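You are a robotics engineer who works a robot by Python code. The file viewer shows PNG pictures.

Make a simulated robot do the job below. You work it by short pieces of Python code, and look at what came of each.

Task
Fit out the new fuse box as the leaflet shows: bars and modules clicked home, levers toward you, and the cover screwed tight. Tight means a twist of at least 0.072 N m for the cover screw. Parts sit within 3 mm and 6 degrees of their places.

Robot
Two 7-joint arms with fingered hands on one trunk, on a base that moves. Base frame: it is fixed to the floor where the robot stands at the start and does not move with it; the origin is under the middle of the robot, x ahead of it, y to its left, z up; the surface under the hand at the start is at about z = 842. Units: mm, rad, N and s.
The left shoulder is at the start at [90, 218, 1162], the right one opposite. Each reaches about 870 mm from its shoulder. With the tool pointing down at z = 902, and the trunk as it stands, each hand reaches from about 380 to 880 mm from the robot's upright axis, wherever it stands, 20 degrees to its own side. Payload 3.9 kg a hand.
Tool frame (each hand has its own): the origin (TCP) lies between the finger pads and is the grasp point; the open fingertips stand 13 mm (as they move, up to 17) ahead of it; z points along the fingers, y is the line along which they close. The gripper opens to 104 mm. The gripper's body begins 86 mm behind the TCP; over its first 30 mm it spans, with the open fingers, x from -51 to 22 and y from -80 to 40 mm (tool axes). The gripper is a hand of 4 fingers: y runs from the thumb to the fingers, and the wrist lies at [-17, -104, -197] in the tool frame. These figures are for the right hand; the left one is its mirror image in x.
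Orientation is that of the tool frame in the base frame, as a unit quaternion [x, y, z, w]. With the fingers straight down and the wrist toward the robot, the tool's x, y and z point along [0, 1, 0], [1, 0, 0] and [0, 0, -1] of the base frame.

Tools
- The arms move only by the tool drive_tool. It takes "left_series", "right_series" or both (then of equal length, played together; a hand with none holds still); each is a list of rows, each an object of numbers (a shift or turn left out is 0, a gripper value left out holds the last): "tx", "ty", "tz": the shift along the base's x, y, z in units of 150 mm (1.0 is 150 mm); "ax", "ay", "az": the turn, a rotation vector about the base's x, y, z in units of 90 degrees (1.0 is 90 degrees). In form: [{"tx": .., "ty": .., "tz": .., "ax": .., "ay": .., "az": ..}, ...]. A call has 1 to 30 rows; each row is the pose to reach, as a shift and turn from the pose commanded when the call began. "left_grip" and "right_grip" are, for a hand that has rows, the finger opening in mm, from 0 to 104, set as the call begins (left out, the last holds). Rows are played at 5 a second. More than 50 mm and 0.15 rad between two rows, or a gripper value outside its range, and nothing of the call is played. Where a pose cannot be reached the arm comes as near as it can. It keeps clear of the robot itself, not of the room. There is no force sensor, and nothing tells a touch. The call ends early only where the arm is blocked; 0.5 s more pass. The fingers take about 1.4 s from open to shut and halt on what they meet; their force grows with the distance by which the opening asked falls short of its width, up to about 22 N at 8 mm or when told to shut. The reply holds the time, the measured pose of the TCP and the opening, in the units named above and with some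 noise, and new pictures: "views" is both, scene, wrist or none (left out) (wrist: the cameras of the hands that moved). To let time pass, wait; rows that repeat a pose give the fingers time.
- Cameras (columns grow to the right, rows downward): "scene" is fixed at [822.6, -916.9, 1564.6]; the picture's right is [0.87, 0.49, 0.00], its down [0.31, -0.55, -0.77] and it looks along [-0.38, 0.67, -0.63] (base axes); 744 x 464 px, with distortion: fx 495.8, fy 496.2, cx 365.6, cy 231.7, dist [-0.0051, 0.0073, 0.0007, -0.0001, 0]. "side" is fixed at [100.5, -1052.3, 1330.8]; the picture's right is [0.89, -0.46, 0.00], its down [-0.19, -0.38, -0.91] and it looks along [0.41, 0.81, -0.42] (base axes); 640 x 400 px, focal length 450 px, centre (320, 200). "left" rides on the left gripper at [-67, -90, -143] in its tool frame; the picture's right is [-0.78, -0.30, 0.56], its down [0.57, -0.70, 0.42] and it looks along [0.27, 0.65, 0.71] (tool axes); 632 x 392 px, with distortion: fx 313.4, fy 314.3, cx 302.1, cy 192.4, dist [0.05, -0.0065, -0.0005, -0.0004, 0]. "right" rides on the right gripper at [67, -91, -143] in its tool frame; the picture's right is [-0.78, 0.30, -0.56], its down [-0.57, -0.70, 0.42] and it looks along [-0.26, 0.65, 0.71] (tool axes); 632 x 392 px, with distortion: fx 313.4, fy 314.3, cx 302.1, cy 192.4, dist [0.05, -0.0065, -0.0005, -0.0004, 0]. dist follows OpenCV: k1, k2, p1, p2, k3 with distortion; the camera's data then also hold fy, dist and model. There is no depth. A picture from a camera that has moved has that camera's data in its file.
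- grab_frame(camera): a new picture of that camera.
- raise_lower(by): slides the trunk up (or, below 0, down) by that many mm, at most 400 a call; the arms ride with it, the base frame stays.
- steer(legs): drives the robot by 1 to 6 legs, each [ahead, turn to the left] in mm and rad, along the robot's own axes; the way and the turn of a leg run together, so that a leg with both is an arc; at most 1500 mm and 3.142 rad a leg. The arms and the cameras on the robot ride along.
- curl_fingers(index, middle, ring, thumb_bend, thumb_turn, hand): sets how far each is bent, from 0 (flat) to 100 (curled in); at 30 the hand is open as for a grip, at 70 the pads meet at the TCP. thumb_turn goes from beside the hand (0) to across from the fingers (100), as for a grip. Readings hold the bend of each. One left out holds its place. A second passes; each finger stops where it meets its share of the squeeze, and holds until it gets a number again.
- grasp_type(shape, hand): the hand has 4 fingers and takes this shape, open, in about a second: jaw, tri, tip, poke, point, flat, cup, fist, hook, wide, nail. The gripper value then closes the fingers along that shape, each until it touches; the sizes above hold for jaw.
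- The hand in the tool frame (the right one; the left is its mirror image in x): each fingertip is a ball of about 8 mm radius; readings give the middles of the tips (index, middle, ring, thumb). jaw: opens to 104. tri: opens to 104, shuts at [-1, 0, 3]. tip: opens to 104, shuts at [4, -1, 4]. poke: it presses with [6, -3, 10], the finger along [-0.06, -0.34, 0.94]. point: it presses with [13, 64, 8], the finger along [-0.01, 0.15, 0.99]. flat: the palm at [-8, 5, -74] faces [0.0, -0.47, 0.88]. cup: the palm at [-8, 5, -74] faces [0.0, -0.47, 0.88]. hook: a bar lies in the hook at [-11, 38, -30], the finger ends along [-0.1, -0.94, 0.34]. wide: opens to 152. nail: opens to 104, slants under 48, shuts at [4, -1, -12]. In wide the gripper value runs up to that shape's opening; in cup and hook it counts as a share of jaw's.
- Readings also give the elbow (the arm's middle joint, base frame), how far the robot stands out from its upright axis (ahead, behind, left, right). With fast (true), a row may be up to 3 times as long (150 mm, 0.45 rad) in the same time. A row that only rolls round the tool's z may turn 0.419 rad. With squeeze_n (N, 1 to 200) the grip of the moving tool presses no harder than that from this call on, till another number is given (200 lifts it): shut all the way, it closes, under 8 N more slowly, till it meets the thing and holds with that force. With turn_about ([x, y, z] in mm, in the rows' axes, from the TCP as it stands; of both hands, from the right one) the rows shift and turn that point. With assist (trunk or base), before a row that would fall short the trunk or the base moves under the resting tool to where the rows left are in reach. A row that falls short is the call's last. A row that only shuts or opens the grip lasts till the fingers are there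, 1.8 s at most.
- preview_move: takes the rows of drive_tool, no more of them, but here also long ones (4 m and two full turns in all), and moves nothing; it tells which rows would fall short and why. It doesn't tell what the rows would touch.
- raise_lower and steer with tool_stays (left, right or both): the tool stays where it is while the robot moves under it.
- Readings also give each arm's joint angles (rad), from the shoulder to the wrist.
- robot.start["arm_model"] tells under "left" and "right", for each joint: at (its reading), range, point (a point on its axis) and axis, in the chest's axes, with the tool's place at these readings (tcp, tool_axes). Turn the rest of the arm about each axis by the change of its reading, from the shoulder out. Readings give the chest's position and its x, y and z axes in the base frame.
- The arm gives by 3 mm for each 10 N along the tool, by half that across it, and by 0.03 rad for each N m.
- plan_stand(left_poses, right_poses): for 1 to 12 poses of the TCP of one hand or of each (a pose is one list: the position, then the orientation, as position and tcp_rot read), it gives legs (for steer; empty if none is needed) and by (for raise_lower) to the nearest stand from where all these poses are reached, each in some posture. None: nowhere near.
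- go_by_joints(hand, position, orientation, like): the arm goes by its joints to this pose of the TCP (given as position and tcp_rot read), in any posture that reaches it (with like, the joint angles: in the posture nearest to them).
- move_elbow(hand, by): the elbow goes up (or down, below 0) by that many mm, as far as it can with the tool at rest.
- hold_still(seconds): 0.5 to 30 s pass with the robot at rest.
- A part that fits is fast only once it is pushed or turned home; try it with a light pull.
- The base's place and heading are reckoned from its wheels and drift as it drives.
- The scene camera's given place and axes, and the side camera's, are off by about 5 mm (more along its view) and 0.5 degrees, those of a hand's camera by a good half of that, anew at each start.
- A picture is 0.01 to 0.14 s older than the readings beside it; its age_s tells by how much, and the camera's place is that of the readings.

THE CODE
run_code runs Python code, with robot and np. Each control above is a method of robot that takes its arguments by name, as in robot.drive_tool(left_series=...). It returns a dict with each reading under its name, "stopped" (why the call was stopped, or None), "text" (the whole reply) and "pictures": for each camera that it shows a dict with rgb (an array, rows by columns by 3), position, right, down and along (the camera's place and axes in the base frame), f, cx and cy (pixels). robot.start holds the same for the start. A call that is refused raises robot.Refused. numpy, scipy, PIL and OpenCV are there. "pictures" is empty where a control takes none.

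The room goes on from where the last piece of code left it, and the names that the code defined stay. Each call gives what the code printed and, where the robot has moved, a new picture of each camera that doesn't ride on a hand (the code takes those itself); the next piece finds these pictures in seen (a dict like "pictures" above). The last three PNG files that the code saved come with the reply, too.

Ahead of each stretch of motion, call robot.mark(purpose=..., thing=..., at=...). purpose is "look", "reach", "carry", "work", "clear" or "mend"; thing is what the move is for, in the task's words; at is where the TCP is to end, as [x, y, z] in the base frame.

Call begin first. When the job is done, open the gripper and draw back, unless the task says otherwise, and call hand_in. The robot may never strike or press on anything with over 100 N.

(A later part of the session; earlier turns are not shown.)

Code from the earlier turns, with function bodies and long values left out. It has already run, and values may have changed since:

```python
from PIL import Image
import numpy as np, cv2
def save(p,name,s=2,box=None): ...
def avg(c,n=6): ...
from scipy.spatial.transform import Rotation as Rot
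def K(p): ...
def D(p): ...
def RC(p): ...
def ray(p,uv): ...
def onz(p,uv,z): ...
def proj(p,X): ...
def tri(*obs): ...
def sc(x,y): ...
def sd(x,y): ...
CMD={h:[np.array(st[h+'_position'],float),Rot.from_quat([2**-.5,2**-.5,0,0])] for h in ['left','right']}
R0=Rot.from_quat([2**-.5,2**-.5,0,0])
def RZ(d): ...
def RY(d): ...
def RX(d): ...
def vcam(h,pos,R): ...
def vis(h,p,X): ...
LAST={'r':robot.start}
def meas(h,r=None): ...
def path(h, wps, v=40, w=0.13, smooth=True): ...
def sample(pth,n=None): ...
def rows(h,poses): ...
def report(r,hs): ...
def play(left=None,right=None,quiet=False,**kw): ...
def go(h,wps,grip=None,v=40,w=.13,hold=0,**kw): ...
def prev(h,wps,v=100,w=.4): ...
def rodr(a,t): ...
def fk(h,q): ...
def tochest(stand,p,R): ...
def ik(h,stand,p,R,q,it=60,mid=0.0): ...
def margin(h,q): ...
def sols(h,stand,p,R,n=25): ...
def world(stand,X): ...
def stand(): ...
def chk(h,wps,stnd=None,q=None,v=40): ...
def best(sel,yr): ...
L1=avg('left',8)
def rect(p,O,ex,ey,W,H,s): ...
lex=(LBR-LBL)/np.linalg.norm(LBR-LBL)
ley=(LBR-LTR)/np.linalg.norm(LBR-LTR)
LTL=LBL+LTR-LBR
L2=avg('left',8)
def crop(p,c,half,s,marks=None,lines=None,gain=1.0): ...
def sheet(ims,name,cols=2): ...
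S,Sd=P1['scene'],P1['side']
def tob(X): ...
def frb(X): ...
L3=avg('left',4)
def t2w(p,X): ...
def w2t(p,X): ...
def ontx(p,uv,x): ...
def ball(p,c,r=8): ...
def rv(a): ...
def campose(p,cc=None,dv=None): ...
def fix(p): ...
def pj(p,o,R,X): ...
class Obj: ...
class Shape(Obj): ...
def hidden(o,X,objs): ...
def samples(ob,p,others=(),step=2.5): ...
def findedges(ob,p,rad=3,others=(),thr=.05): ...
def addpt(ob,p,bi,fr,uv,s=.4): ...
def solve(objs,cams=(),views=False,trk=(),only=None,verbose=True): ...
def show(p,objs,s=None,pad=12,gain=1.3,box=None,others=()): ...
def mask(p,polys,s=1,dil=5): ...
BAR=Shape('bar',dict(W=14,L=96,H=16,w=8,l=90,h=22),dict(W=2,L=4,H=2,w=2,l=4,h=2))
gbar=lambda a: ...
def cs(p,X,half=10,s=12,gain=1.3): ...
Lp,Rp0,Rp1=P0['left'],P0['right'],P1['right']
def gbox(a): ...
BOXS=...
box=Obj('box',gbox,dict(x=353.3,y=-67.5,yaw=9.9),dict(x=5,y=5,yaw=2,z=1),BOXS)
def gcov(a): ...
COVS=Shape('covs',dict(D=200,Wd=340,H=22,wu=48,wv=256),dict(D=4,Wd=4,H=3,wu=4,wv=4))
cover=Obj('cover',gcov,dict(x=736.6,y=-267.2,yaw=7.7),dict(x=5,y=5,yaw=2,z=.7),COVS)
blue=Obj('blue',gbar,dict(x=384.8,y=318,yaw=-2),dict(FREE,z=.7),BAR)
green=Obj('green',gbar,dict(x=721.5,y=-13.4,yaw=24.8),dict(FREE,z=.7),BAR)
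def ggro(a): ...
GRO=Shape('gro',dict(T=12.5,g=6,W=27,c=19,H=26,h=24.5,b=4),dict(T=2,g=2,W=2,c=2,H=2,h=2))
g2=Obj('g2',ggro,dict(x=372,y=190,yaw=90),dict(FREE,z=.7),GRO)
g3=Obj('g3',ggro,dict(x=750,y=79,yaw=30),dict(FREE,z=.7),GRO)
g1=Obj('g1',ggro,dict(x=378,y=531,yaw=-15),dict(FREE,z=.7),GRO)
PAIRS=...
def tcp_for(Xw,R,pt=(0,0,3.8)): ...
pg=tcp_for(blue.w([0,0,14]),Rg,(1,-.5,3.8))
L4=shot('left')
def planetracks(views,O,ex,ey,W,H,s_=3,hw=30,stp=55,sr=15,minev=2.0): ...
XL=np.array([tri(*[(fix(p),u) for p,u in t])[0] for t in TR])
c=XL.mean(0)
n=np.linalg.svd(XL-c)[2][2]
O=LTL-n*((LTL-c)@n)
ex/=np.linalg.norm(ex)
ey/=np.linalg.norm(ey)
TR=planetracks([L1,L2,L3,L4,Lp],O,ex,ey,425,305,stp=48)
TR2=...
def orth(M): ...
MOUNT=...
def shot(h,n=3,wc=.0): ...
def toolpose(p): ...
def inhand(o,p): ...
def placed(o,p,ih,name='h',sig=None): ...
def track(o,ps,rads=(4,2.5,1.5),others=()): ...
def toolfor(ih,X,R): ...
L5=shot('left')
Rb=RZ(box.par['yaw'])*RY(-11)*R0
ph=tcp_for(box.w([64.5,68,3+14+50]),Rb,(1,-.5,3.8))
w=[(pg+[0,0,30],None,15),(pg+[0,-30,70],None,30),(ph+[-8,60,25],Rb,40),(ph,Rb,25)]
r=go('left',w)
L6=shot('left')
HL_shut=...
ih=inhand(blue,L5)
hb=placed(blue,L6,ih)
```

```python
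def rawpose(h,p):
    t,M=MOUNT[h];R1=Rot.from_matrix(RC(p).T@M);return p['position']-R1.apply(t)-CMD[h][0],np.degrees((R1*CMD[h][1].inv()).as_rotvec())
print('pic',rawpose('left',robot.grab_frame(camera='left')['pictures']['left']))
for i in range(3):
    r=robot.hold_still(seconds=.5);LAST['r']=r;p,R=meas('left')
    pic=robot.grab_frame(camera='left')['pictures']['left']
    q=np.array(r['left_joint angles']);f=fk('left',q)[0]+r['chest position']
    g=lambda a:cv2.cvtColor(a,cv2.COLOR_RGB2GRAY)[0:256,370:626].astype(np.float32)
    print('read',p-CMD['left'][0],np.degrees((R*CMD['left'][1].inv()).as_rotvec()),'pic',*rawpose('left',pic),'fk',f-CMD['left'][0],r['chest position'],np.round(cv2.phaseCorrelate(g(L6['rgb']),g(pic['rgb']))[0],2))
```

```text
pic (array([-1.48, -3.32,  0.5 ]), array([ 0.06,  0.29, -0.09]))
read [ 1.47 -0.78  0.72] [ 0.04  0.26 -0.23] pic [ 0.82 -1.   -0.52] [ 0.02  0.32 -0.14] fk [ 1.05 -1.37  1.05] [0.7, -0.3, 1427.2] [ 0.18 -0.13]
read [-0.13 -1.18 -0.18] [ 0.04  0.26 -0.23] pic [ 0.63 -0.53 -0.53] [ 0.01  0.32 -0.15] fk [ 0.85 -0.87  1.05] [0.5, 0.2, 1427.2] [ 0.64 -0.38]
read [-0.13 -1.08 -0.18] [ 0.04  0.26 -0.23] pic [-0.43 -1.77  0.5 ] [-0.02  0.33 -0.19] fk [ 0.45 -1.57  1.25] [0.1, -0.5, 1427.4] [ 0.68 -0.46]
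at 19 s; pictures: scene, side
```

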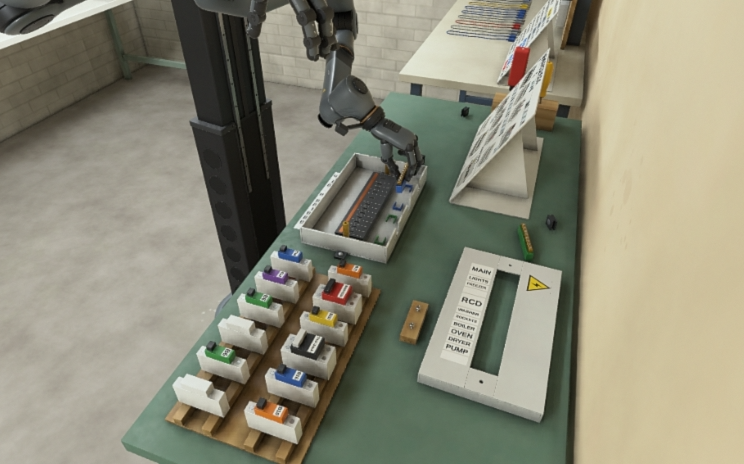

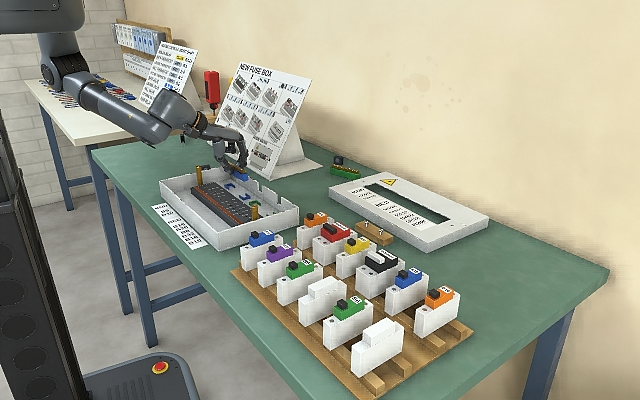

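```python
LOG={'left':[],'right':[]}
def fkw(h,r):
    p,R,_,_=fk(h,np.array(r[h+'_joint angles']));return p+[.3,0,r['chest position'][2]],Rot.from_matrix(orth(R))
def shot(h,n=3):
    p=avg(h,n);r=LAST['r'];p['hand']=h;p['tips']=np.array(r[h+'_fingertips']);t,M=MOUNT[h]
    R1=Rot.from_matrix(RC(p).T@M);p1=p['position']-R1.apply(t);p2,R2=meas(h,r);p3,R3=fkw(h,r)
    LOG[h].append((p3,(p1+p2)/2-p3));A=np.array([l[0] for l in LOG[h]]);E=np.array([l[1] for l in LOG[h]])
    w=np.exp(-.5*(np.linalg.norm(A-p3,axis=1)/120)**2);w[-1]+=.5;off=np.average(E,0,w)
    p['tp']=p3+off;p['tR']=Rot.concatenate([R1,R2]).mean([2,1]);p['raw']=np.array([p1,p2,p3,p['tp']])-CMD[h][0];p['cmd']=list(CMD[h])
    p['position']=p['tp']+p['tR'].apply(t);p['right'],p['down'],p['along']=M@p['tR'].as_matrix().T
    return p
f=fkw('left',LAST['r'])[0]
for e in ([1.1,-.9,.1],[.25,-.85,-.35],[-.25,-2.1,.8]): LOG['left'].append((f,CMD['left'][0]+e-f))
L6=shot('left',5);print(L6['raw']);mask(L6,[HL_shut],2)
sheet([crop(L6,(405,260),(32,30),11),crop(L6,(478,218),(32,30),11),crop(L6,(308,320),(32,30),11),crop(L6,(400,185),(32,30),11),crop(L6,(530,105),(32,30),11),crop(L6,(600,135),(32,30),11)],'a.png',2)
q=fix(L6);top=rect(q,box.w([45,150,20.5]),box.T()[1]@[0,-1,0],box.T()[1]@[-1,0,0],300,90,6);Image.fromarray(top).save('b.png')
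```

```text
[[-0.43 -1.77  0.5 ]
 [-0.13 -1.08 -0.18]
 [ 0.65 -1.07  1.25]
 [ 0.15 -1.33  0.18]]
at 19 s; pictures: a.png, b.png
```

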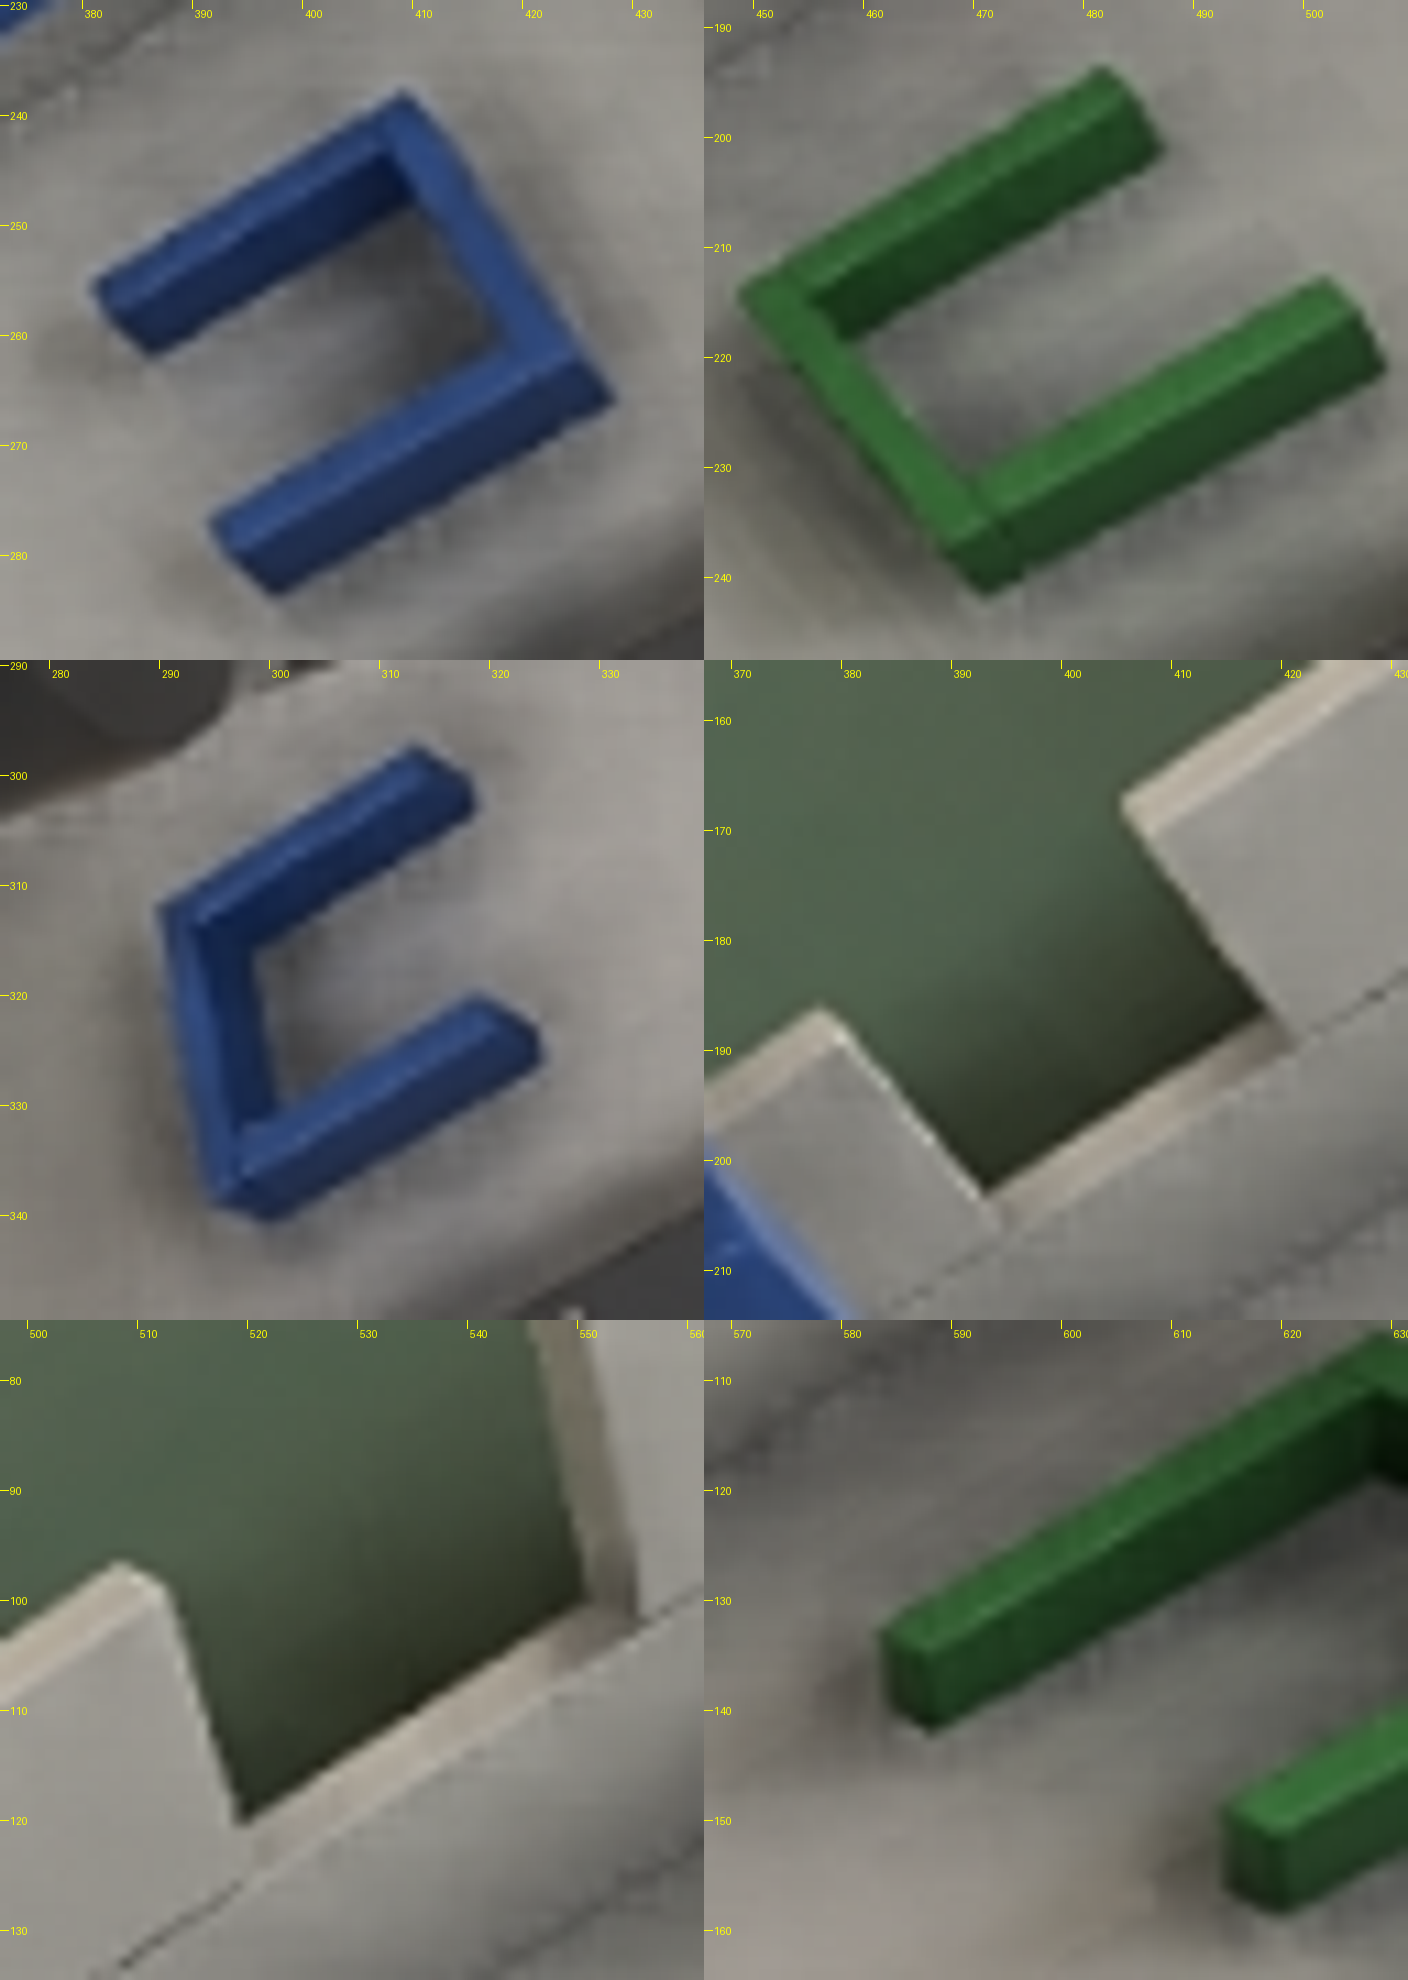

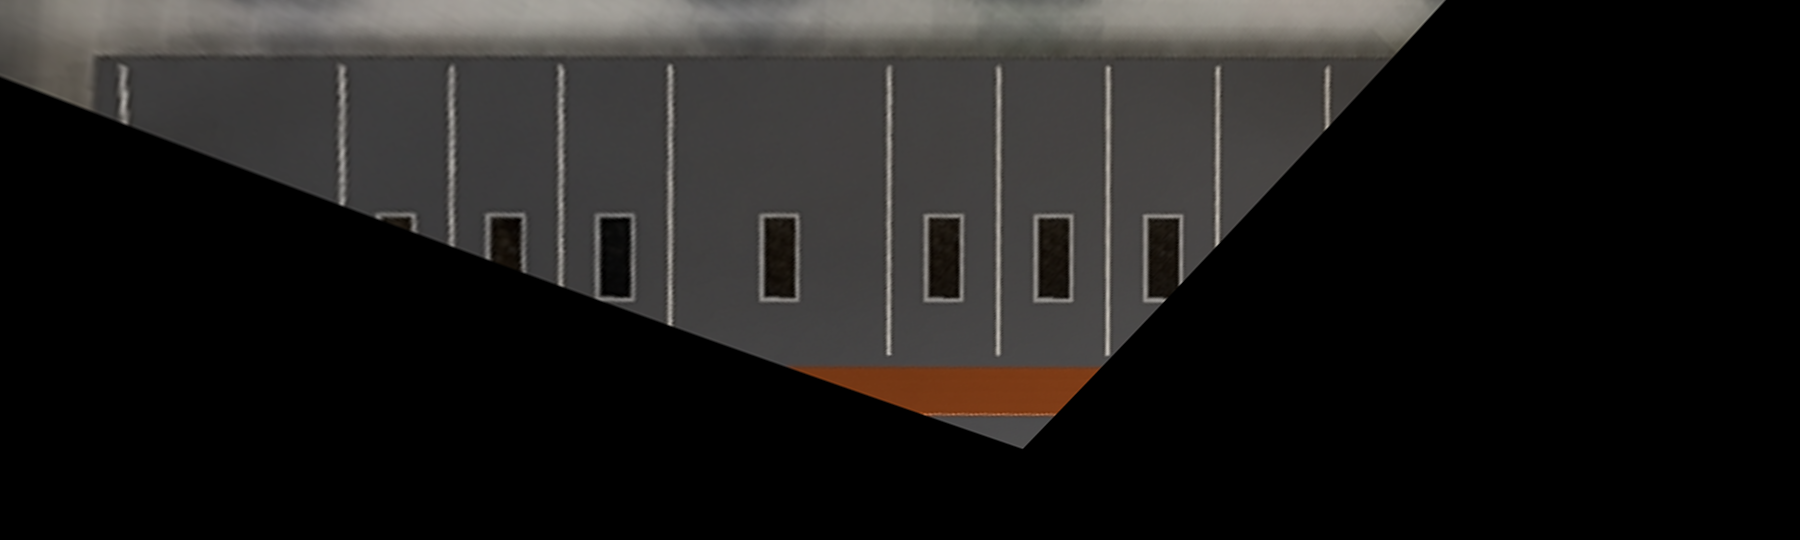

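```python
SLOT=[6,4.5,3.5,2.5,1,-.5,-1.5,-2.5,-3.5,-4.5,-5.5,-6.5]
def gbox(a):
    d,w,h,t,f=a['D']/2,a['Wd']/2,a['Hh'],a['t'],a['f'];nv,nw,nd=a['nv'],a['nw']/2,a['nd']
    B=[(-d,d,-w,w,0,f),(-d,-d+t,-w,w,0,h),(-d,d,-w,-w+t,0,h),(-d,d,w-t,w,0,h),(d-t,d,-w,w,0,h-nd),
       (d-t,d,-w,-nv-nw,0,h),(d-t,d,-nv+nw,-nw,0,h),(d-t,d,nw,nv-nw,0,h),(d-t,d,nv+nw,w,0,h),(-a['ru'],a['ru'],-a['rv'],a['rv'],0,a['rh'])]
    hu,g,L,k,al,hh=a['hu'],a['hg']/2,a['hL']/2,a['hk'],a['ha'],a['hh']
    for c in(a['hv'],-a['hv']):
        for s in(1,-1):
            B+=[(hu-g-k,hu+g+k,*sorted((c+s*L,c+s*(L+k))),f,hh),(hu-g-k,hu-g,*sorted((c+s*(L-al),c+s*(L+k))),f,hh),(hu+g,hu+g+k,*sorted((c+s*(L-al),c+s*(L+k))),f,hh)]
    z=a['rh']+.02
    for s in SLOT: B.append((a['su']-a['sl']/2,a['su']+a['sl']/2,s*a['pv']-a['sw']/2,s*a['pv']+a['sw']/2,z,z))
    B.append((a['o0'],a['o1'],-a['ov'],a['ov'],z,z))
    return B
box.geo=gbox
new=dict(su=0,sl=13.5,sw=5.4,pv=18.25,o0=-25,o1=-17,ov=128);BOXS.par.update(new);BOXS.prior.update(new);BOXS.sig.update(su=.3,sl=1,sw=1,pv=.3,o0=2,o1=2,ov=3,f=2)
BOXS.par.update(ha=21,nv=90,nw=21,f=4);BOXS.prior.update(ha=21,nv=90,f=4)
for b,f,u in [(15,(1,1,1),(380.5,255.6)),(15,(0,1,0),(386.4,262)),(13,(1,0,1),(409.3,237.5)),(13,(0,0,0),(428.6,265.9)),(14,(1,1,1),(391.1,276.8)),(14,(0,1,0),(397.7,284)),
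 (16,(1,1,1),(448.3,214.1)),(16,(0,1,0),(471.1,242)),(18,(1,0,1),(481.9,193.4)),(18,(0,0,0),(487.5,201.1)),(17,(1,0,1),(502,212.5)),(17,(0,0,0),(507.8,221)),
 (10,(1,1,1),(289.6,311.8)),(10,(0,1,1),(294.8,338.8)),(10,(0,1,0),(300.2,340.9)),(12,(1,0,1),(313.2,296.8)),(12,(0,0,0),(319,303.1)),(11,(1,0,1),(319.1,319.6)),(11,(0,0,0),(325,325.7)),
 (7,(1,0,1),(378.2,185.9)),(6,(1,1,1),(405.4,167)),(6,(0,1,1),(407.8,170.7)),(6,(1,0,1),(508.6,96.1)),(6,(0,0,1),(512.8,98.9)),
 (21,(1,1,1),(583.4,132.5)),(21,(0,1,0),(588.2,142.3)),(20,(1,1,1),(614.6,148.6)),(20,(0,1,0),(620.2,158.8))]: addpt(box,L6,b,f,u,.35)
hb=placed(blue,L6,ih)
def clearobs(o,p,kind='e'): o.obs=[x for x in o.obs if not(x['p'] is p and x['kind']==kind)]
for p in (S,Sd,Rp1): clearobs(box,p)
ALL=[box,cover,blue,green,g1,g2,g3]
solve([box],views=True,only=[L6]);print(box,BOXS)
def fe(o,p,rad,others=()):
    n=findedges(o,p,rad,others)
    if p['hand'] in('scene','side'):
        for x in o.obs:
            if x['p'] is p and x['kind']=='e': x['s']=x['s']*2.5
    return n
TR3=planetracks([L6,L1,Lp],O,ex,ey,425,305,stp=48);print(len(TR3))
for rad in(3,1.5):
    fe(box,L6,rad,[hb])
    for o in (cover,green,g3): fe(o,L6,rad)
    for p in (S,Sd,Rp1): fe(box,p,1.5)
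    solve(ALL,cams=['left','right','scene','side'],views=True,trk=TR+TR2+TR3)
for o in ALL+[BOXS,COVS,BAR,GRO]: print(o)
print(L6['dv'])
hb=placed(blue,L6,ih);track(hb,[L6],(5,3,1.5));print(inhand(hb,L6)[0],ih[0])
sheet([show(L6,[box,hb],s=4,box=(200,60,632,392))],'a.png')
```

```text
rms 0.46 91
box x=355.47 y=-67.24 z=842.26 yaw=9.53 boxs D=200.35 Wd=340.00 Hh=42.69 t=3.76 f=3.80 nv=90.43 nw=21.09 nd=20.00 ru=34.00 rv=129.00 rh=20.00 hu=65.08 hv=67.64 hg=15.60 hL=100.96 hk=2.63 ha=20.50 hh=10.25 su=-0.00 sl=13.50 sw=5.40 pv=18.25 o0=-25.00 o1=-17.00 ov=128.00
46
rms 0.28 8427
left [ 0.83  0.95 -3.48  0.24  0.09  0.01] +- [0.89 0.8  0.85 0.08 0.08 0.07]
right [-1.55 -3.08 -1.56 -0.09 -0.09  0.07] +- [1.12 1.05 0.92 0.1  0.09 0.1 ]
scene [-1.76 -2.32  4.36  0.11 -0.37  0.12] +- [1.82 1.56 1.85 0.07 0.08 0.08]
side [ 0.67 -2.33  7.25  0.05 -0.3   0.15] +- [1.92 1.47 1.97 0.07 0.09 0.06]
rms 0.26 8387
left [ 0.79  0.95 -3.54  0.25  0.09  0.02] +- [0.89 0.8  0.85 0.08 0.08 0.07]
right [-1.65 -3.05 -1.49 -0.1  -0.1   0.07] +- [1.12 1.05 0.92 0.1  0.09 0.1 ]
scene [-1.75 -2.38  4.43  0.12 -0.38  0.12] +- [1.82 1.56 1.84 0.07 0.08 0.08]
side [ 0.71 -2.36  7.23  0.05 -0.3   0.15] +- [1.92 1.47 1.96 0.07 0.09 0.06]
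box x=354.27 y=-67.83 z=842.00 yaw=9.75
cover x=735.96 y=-267.09 z=842.37 yaw=7.77
blue x=382.96 y=317.69 z=841.57 yaw=-1.86
green x=720.61 y=-13.87 z=841.57 yaw=25.46
g1 x=376.85 y=525.72 z=842.05 yaw=-9.97
g2 x=370.91 y=188.67 z=841.84 yaw=90.45
g3 x=753.60 y=83.16 z=841.93 yaw=33.01
boxs D=199.28 Wd=339.30 Hh=44.21 t=3.94 f=4.27 nv=89.79 nw=20.76 nd=18.17 ru=33.60 rv=128.13 rh=21.14 hu=65.58 hv=67.74 hg=15.31 hL=100.89 hk=2.85 ha=20.40 hh=10.47 su=0.09 sl=13.17 sw=4.99 pv=18.23 o0=-25.31 o1=-18.06 ov=128.00
covs D=200.36 Wd=340.16 H=24.90 wu=46.30 wv=255.11
bar W=12.63 L=98.88 H=20.27 w=8.07 l=91.40 h=27.52
gro T=12.42 g=5.49 W=27.38 c=19.96 H=24.97 h=24.93
[-0.67  0.    0.08  0.02  0.05  0.11]
h x=404.00 y=8.29 z=895.45 yaw=15.83 pit=-0.11 rol=1.04 [103] rms 0.48 {'x': 0.78, 'y': 0.34, 'z': 0.99, 'yaw': 0.56, 'pit': 1.07, 'rol': 0.48}
[ 2.46 -4.02 17.13] [ 2.18 -2.49 18.11]
at 19 s; pictures: a.png
```

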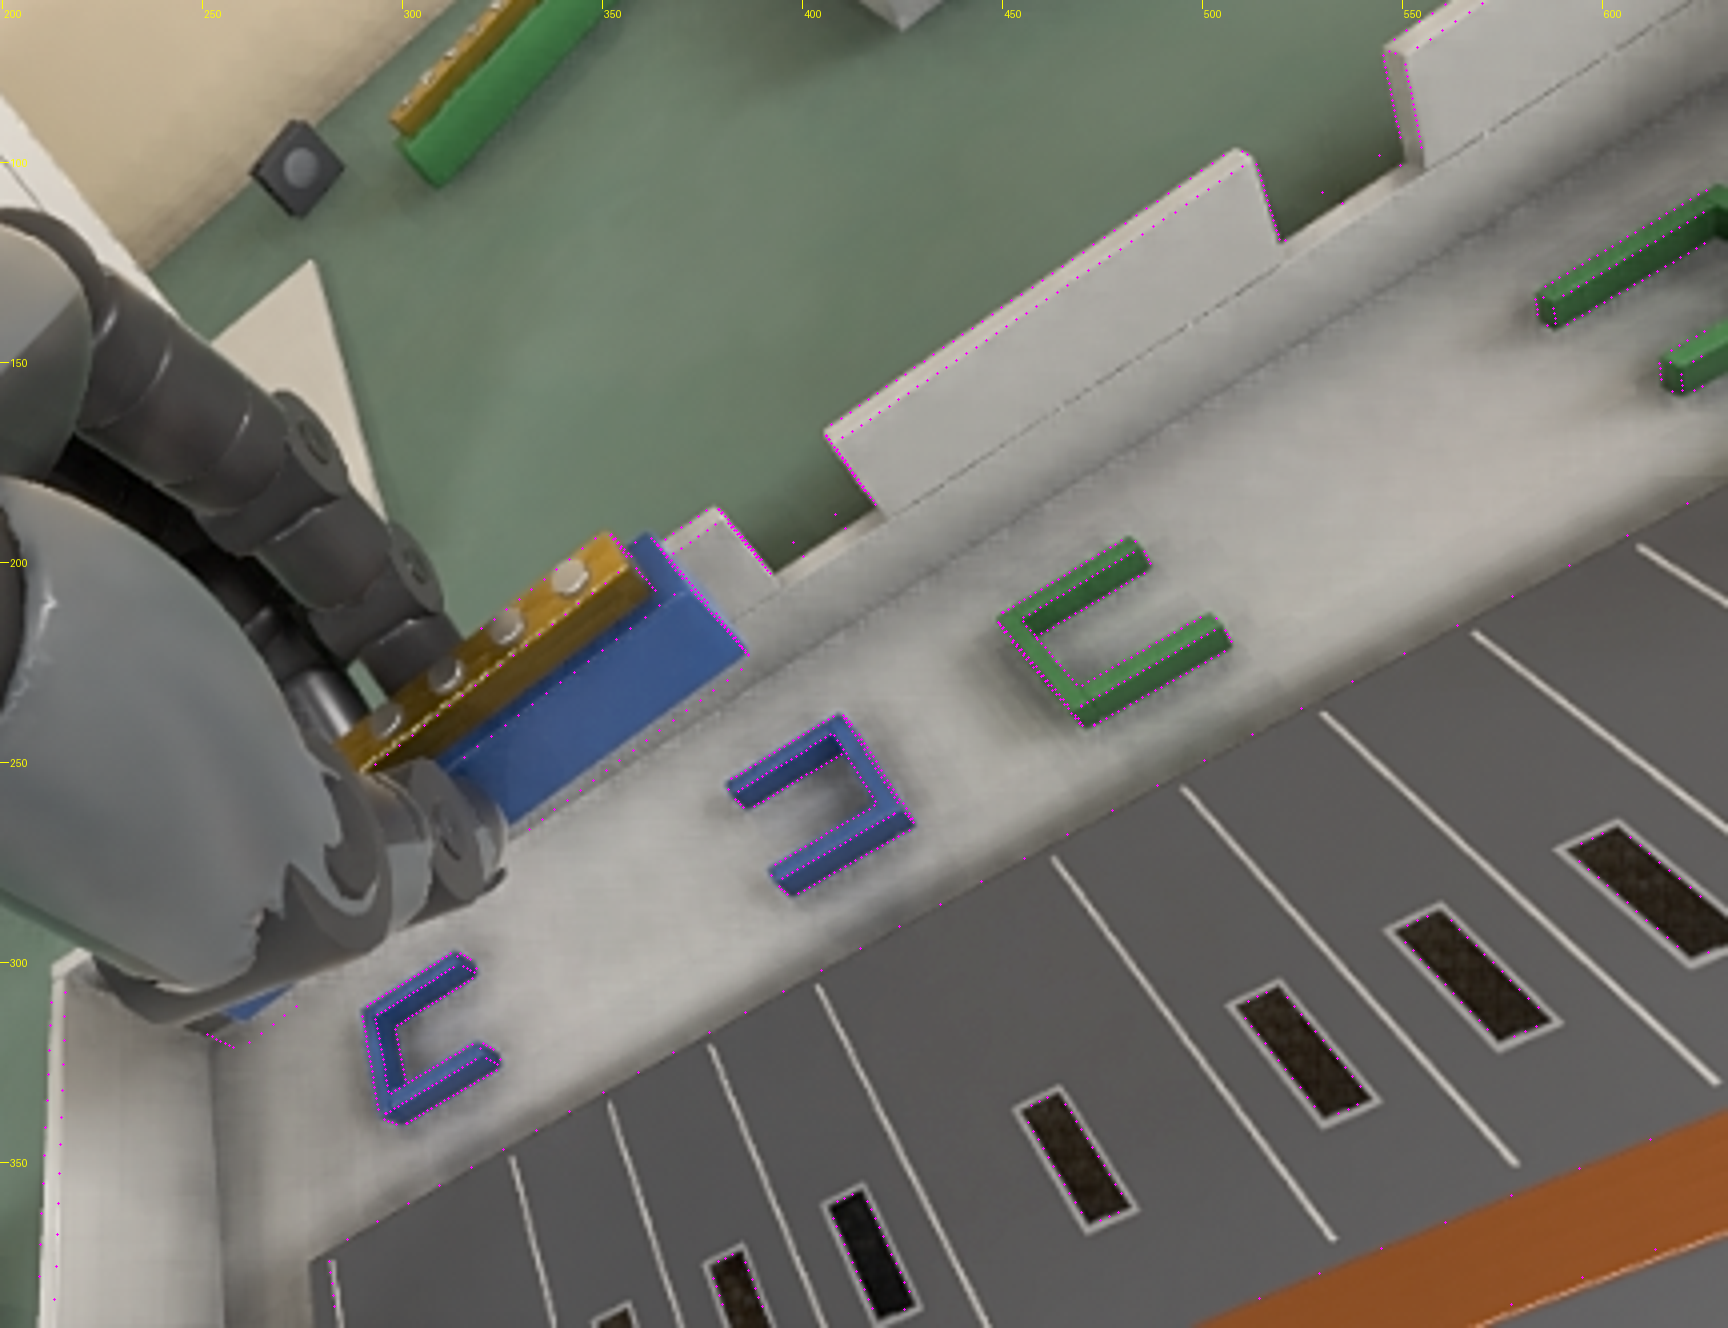

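```python
h5=placed(blue,L5,ih,sig=dict(x=2,y=1,z=1,yaw=4,pit=6,rol=2));track(h5,[L5],(6,4,2,1.5));ih5=inhand(h5,L5);print(ih5[0],ih[0])
hb=placed(blue,L6,ih5);track(hb,[L6],(1.5,1.2));print(inhand(hb,L6)[0])
sheet([show(L5,[h5],s=6),show(L6,[hb],s=6)],'a.png')
BOXS.par['nd']=21.5;BOXS.prior['nd']=21.5
```

```text
h x=384.85 y=317.95 z=841.85 yaw=-0.30 pit=-1.26 rol=0.03 [108] rms 0.23 {'x': 0.65, 'y': 0.22, 'z': 0.83, 'yaw': 0.53, 'pit': 0.54, 'rol': 0.49}
[ 2.5  -0.87 18.14] [ 2.18 -2.49 18.11]
h x=407.54 y=9.03 z=894.82 yaw=14.24 pit=-4.88 rol=0.49 [111] rms 0.32 {'x': 0.93, 'y': 0.37, 'z': 1.2, 'yaw': 0.54, 'pit': 0.6, 'rol': 0.56}
[ 2.6  -0.59 18.42]
at 19 s; pictures: a.png
```

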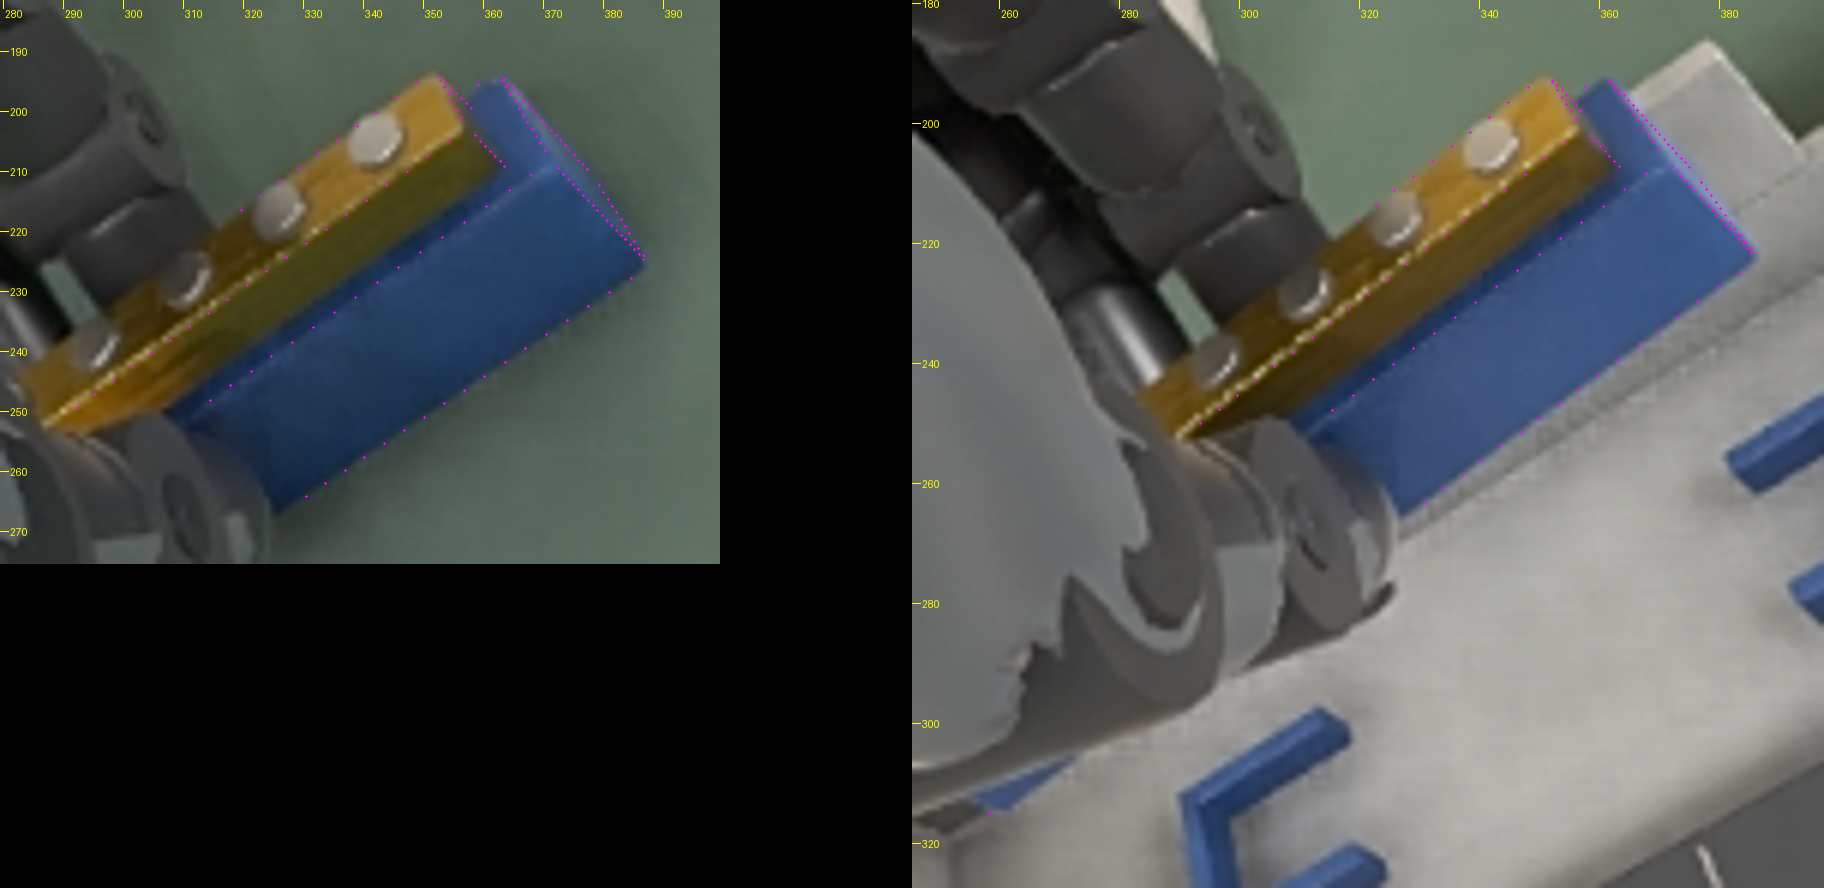

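```python
print(proj(fix(L6),hb.pts(np.array([0]),np.array([[0,1,0.]]))))
S6,Sd6=avg('scene',4),avg('side',4);S6['hand']='scene';Sd6['hand']='side'
addpt(hb,L6,0,(0,1,0),(260.2,314.7),.25)
track(hb,[L6],(1.5,1.2));ih6=inhand(hb,L6);print(ih6[0])
sheet([show(S6,[hb],s=12,pad=15),show(Sd6,[hb],s=12,pad=15),show(L6,[hb],s=5)],'a.png')
```

```text
[[260.03 315.8 ]]
h x=407.74 y=8.87 z=894.92 yaw=13.60 pit=-5.10 rol=0.15 [107] rms 0.31 {'x': 0.45, 'y': 0.35, 'z': 0.64, 'yaw': 0.34, 'pit': 0.49, 'rol': 0.39}
[ 2.41 -0.4  18.36]
at 19 s; pictures: a.png
```

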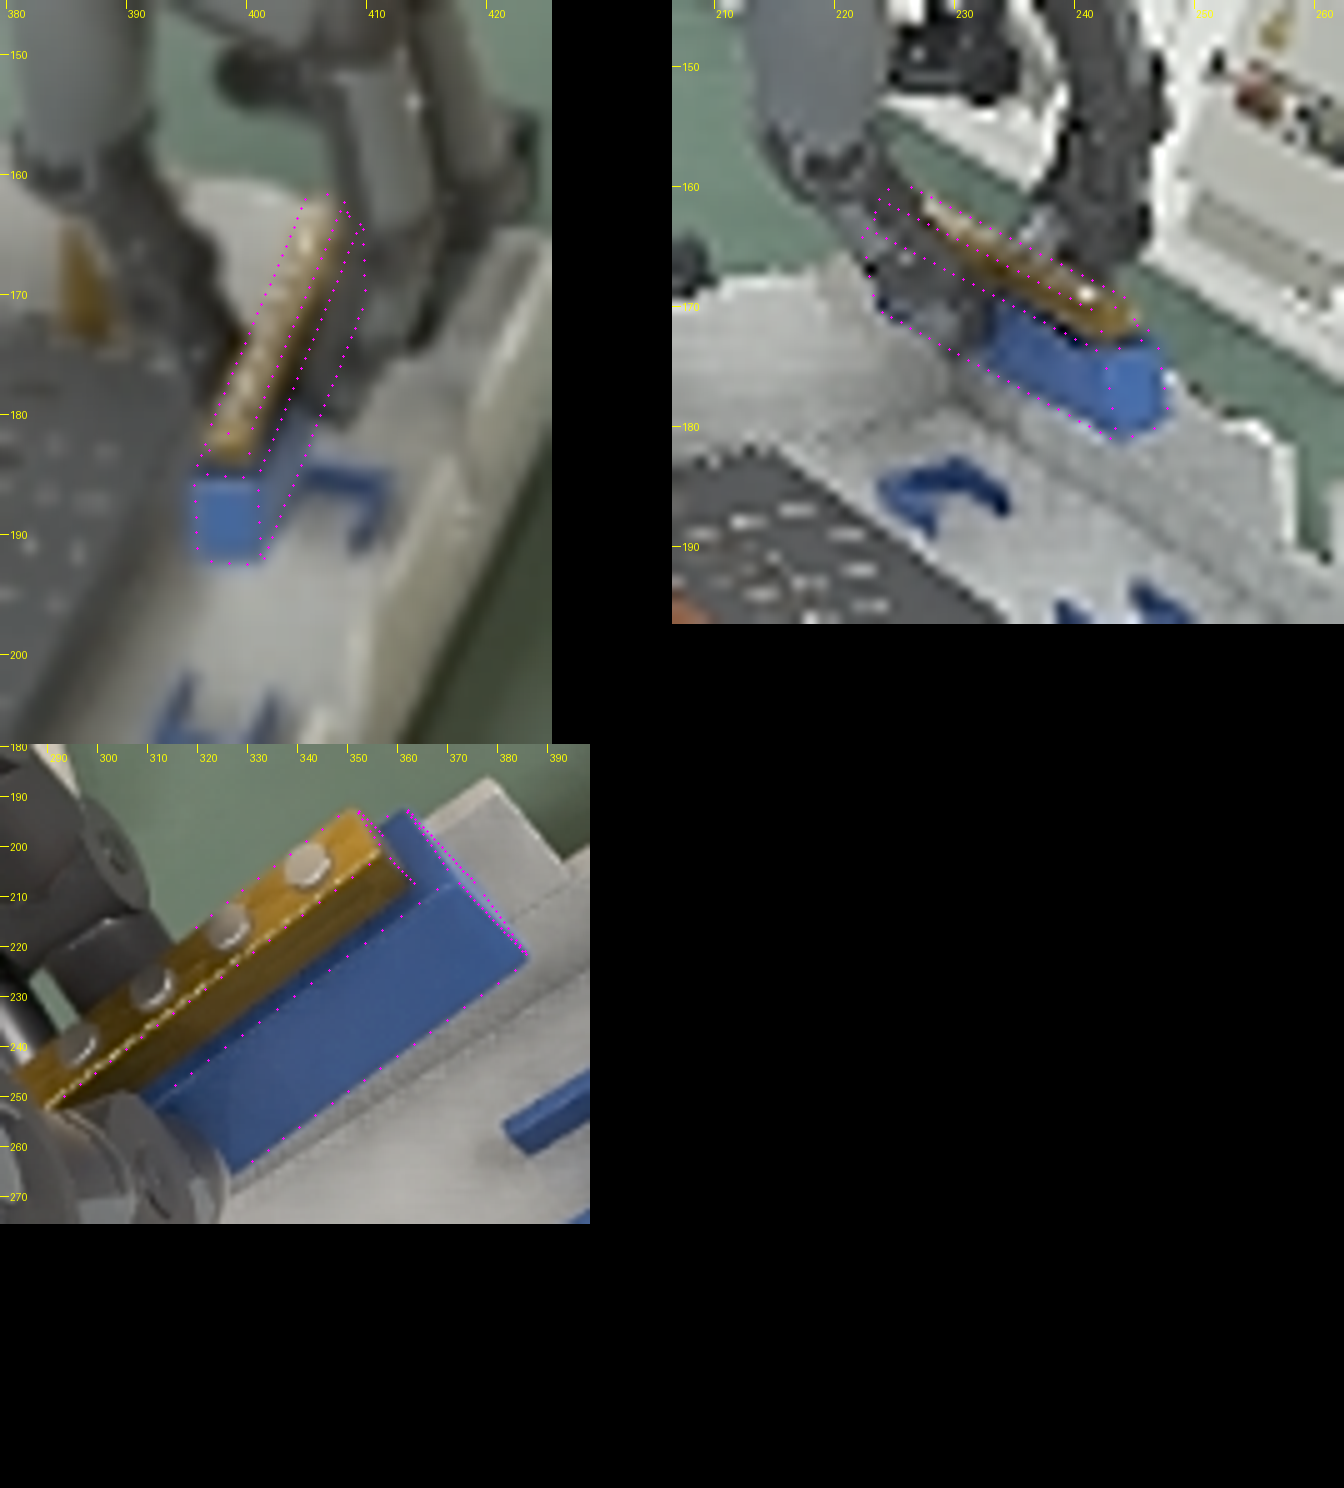

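```python
def boxR(pit=0,yaw=0): return RZ(box.par['yaw']+yaw)*RY(pit)
def rel(o,to=None):
    to=to or box;t,R=o.T();return to.loc(t),Rot.from_matrix(to.T()[1].T@R).as_euler('ZYX',degrees=True)
B=BOXS.par
pt,Rt=toolfor(ih6,box.w([B['hu'],B['hv'],B['hh']+3]),boxR(-3.5));print(pt)
robot.mark(purpose='carry',thing='blue bar',at=pt.tolist())
r=go('left',[(pt+[0,0,18],Rt,12,.04),(pt,Rt,9)],hold=1);print(r['left_fingertips'])
L7=shot('left');print(L7['raw']);mask(L7,[HL_shut],2)
def locate(p,ref=None,others=(),rads=(3,1.5)):
    # refine this picture's own pose on the (known) box
    ref=ref or box
    for rad in rads:
        fe(ref,p,rad,others);sg=ref.sig;sh=ref.shape.sig;ref.sig={};ref.shape.sig={}
        try: r=solve([ref],views=True,only=[p],verbose=False)
        finally: ref.sig=sg;ref.shape.sig=sh
    print('view',p['dv'],'rms %.2f'%np.sqrt(np.mean(r.fun**2)),len(r.fun))
hb=placed(blue,L7,ih6);locate(L7,others=[hb]);hb=placed(blue,L7,ih6,sig=dict(x=.5,y=.5,z=.5,yaw=1,pit=1,rol=.5));track(hb,[L7],(2,1.2),[box]);print(rel(hb),B['hu'],B['hv'])
sheet([show(L7,[box,hb],s=5,box=(200,130,480,370))],'a.png')
```

```text
[405.19   7.44 873.67]
left pos [404.8   6.4 875.4] err [-0.39 -1.04  1.73] roterr deg [ 0.05 -0.34  0.11] grip 8.5 q [-0.03  0.29 -1.1   1.52 -0.76 -1.07  1.55] elbow [  75.7  278.4 1141.1]
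t 20.5 stopped None
[[-7.5, 11.7, 3.4], [11.4, 10.3, 3.2], [30.7, -3.6, -64.9], [-0.8, -12.5, 2.6]]
[[-2.06 -2.49  1.65]
 [-0.39 -1.04  1.73]
 [-1.47 -1.08  0.39]
 [-1.72 -1.46 -0.01]]
view [-0.62  0.04  0.85  0.05  0.08 -0.04] rms 0.30 890
h x=405.33 y=8.45 z=856.28 yaw=10.25 pit=-4.06 rol=-0.10 [106] rms 0.41 {'x': 0.33, 'y': 0.16, 'z': 0.4, 'yaw': 0.41, 'pit': 0.47, 'rol': 0.34}
(array([63.23, 66.53, 14.29]), array([ 0.5 , -4.06, -0.1 ])) 65.5844802576168 67.7380337555197
at 20 s; pictures: scene, side, a.png
```

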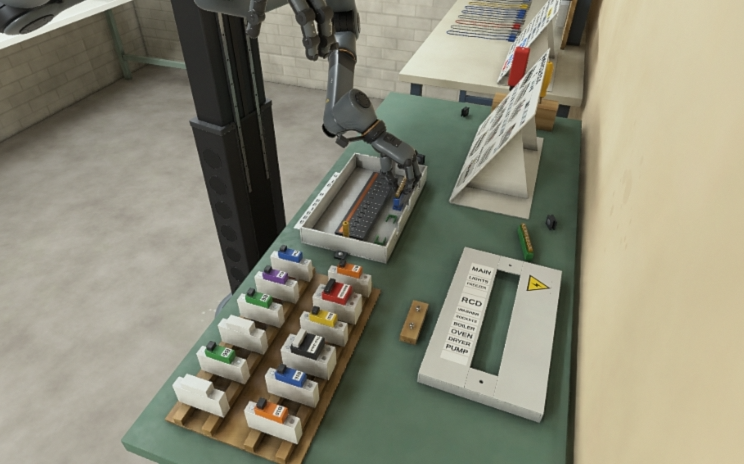

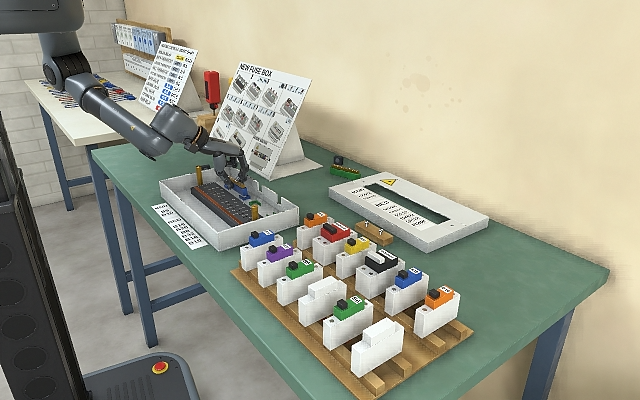

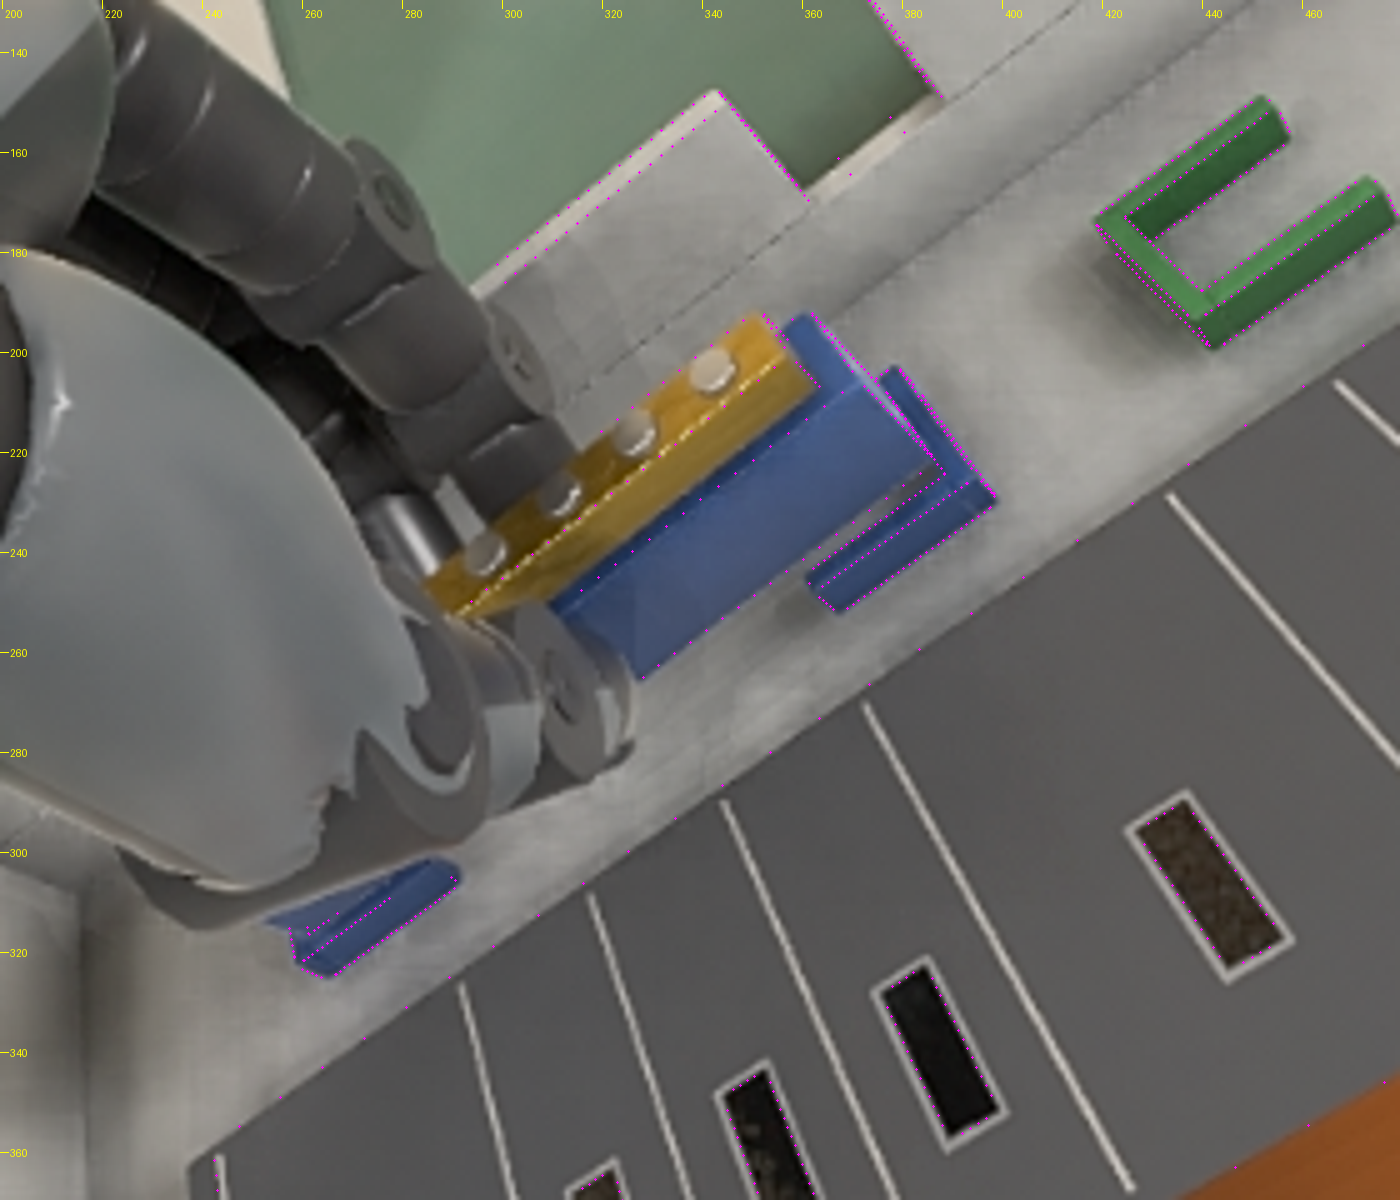

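```python
def correct(h,o,X,R=None,gain=1):
    # new commanded pose that takes the measured object o to origin X / rotation R
    t,Ro=o.T();Q=Rot.identity() if R is None else R*Rot.from_matrix(Ro).inv()
    return np.array(X)+Q.apply(CMD[h][0]-t),Q*CMD[h][1]
p2,R2=correct('left',hb,box.w([B['hu'],B['hv'],B['hh']+1.5]),boxR(-4))
r=go('left',[(p2,R2,2)],hold=1)
def look(h,o,ih,poly,sig=dict(x=.5,y=.5,z=.5,yaw=1,pit=1,rol=.5),ref=None,others=(),rads=(2,1.2)):
    p=shot(h);mask(p,[poly],2);ref=ref or box
    locate(p,ref,others=[placed(o,p,ih),*others]);q=placed(o,p,ih,sig=sig);track(q,[p],rads,[ref,*others]);print('rel',*rel(q,ref),'tool-cmd',toolpose(p)[0]-CMD[h][0]);return p,q
ih7=inhand(hb,L7);L8,hb=look('left',blue,ih7,HL_shut)
sheet([show(L8,[box,hb],s=5,box=(230,170,430,340))],'a.png')
```

```text
left pos [404.1   5.3 873.6] err [-3.22 -3.7   2.24] roterr deg [-0.06 -0.5  -0.12] grip 8.3 q [-0.03  0.29 -1.1   1.52 -0.76 -1.05  1.54] elbow [  76.1  282.9 1139.9]
t 21.4 stopped None
view [-1.12 -0.61  1.75 -0.14 -0.04  0.13] rms 0.32 891
h x=405.90 y=8.71 z=855.46 yaw=10.82 pit=-5.09 rol=-0.46 [107] rms 0.45 {'x': 0.34, 'y': 0.16, 'z': 0.4, 'yaw': 0.42, 'pit': 0.48, 'rol': 0.34}
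rel [63.85 66.69 13.46] [ 1.07 -5.09 -0.46] tool-cmd [-3.9  -2.62  2.57]
at 21 s; pictures: scene, side, a.png
```

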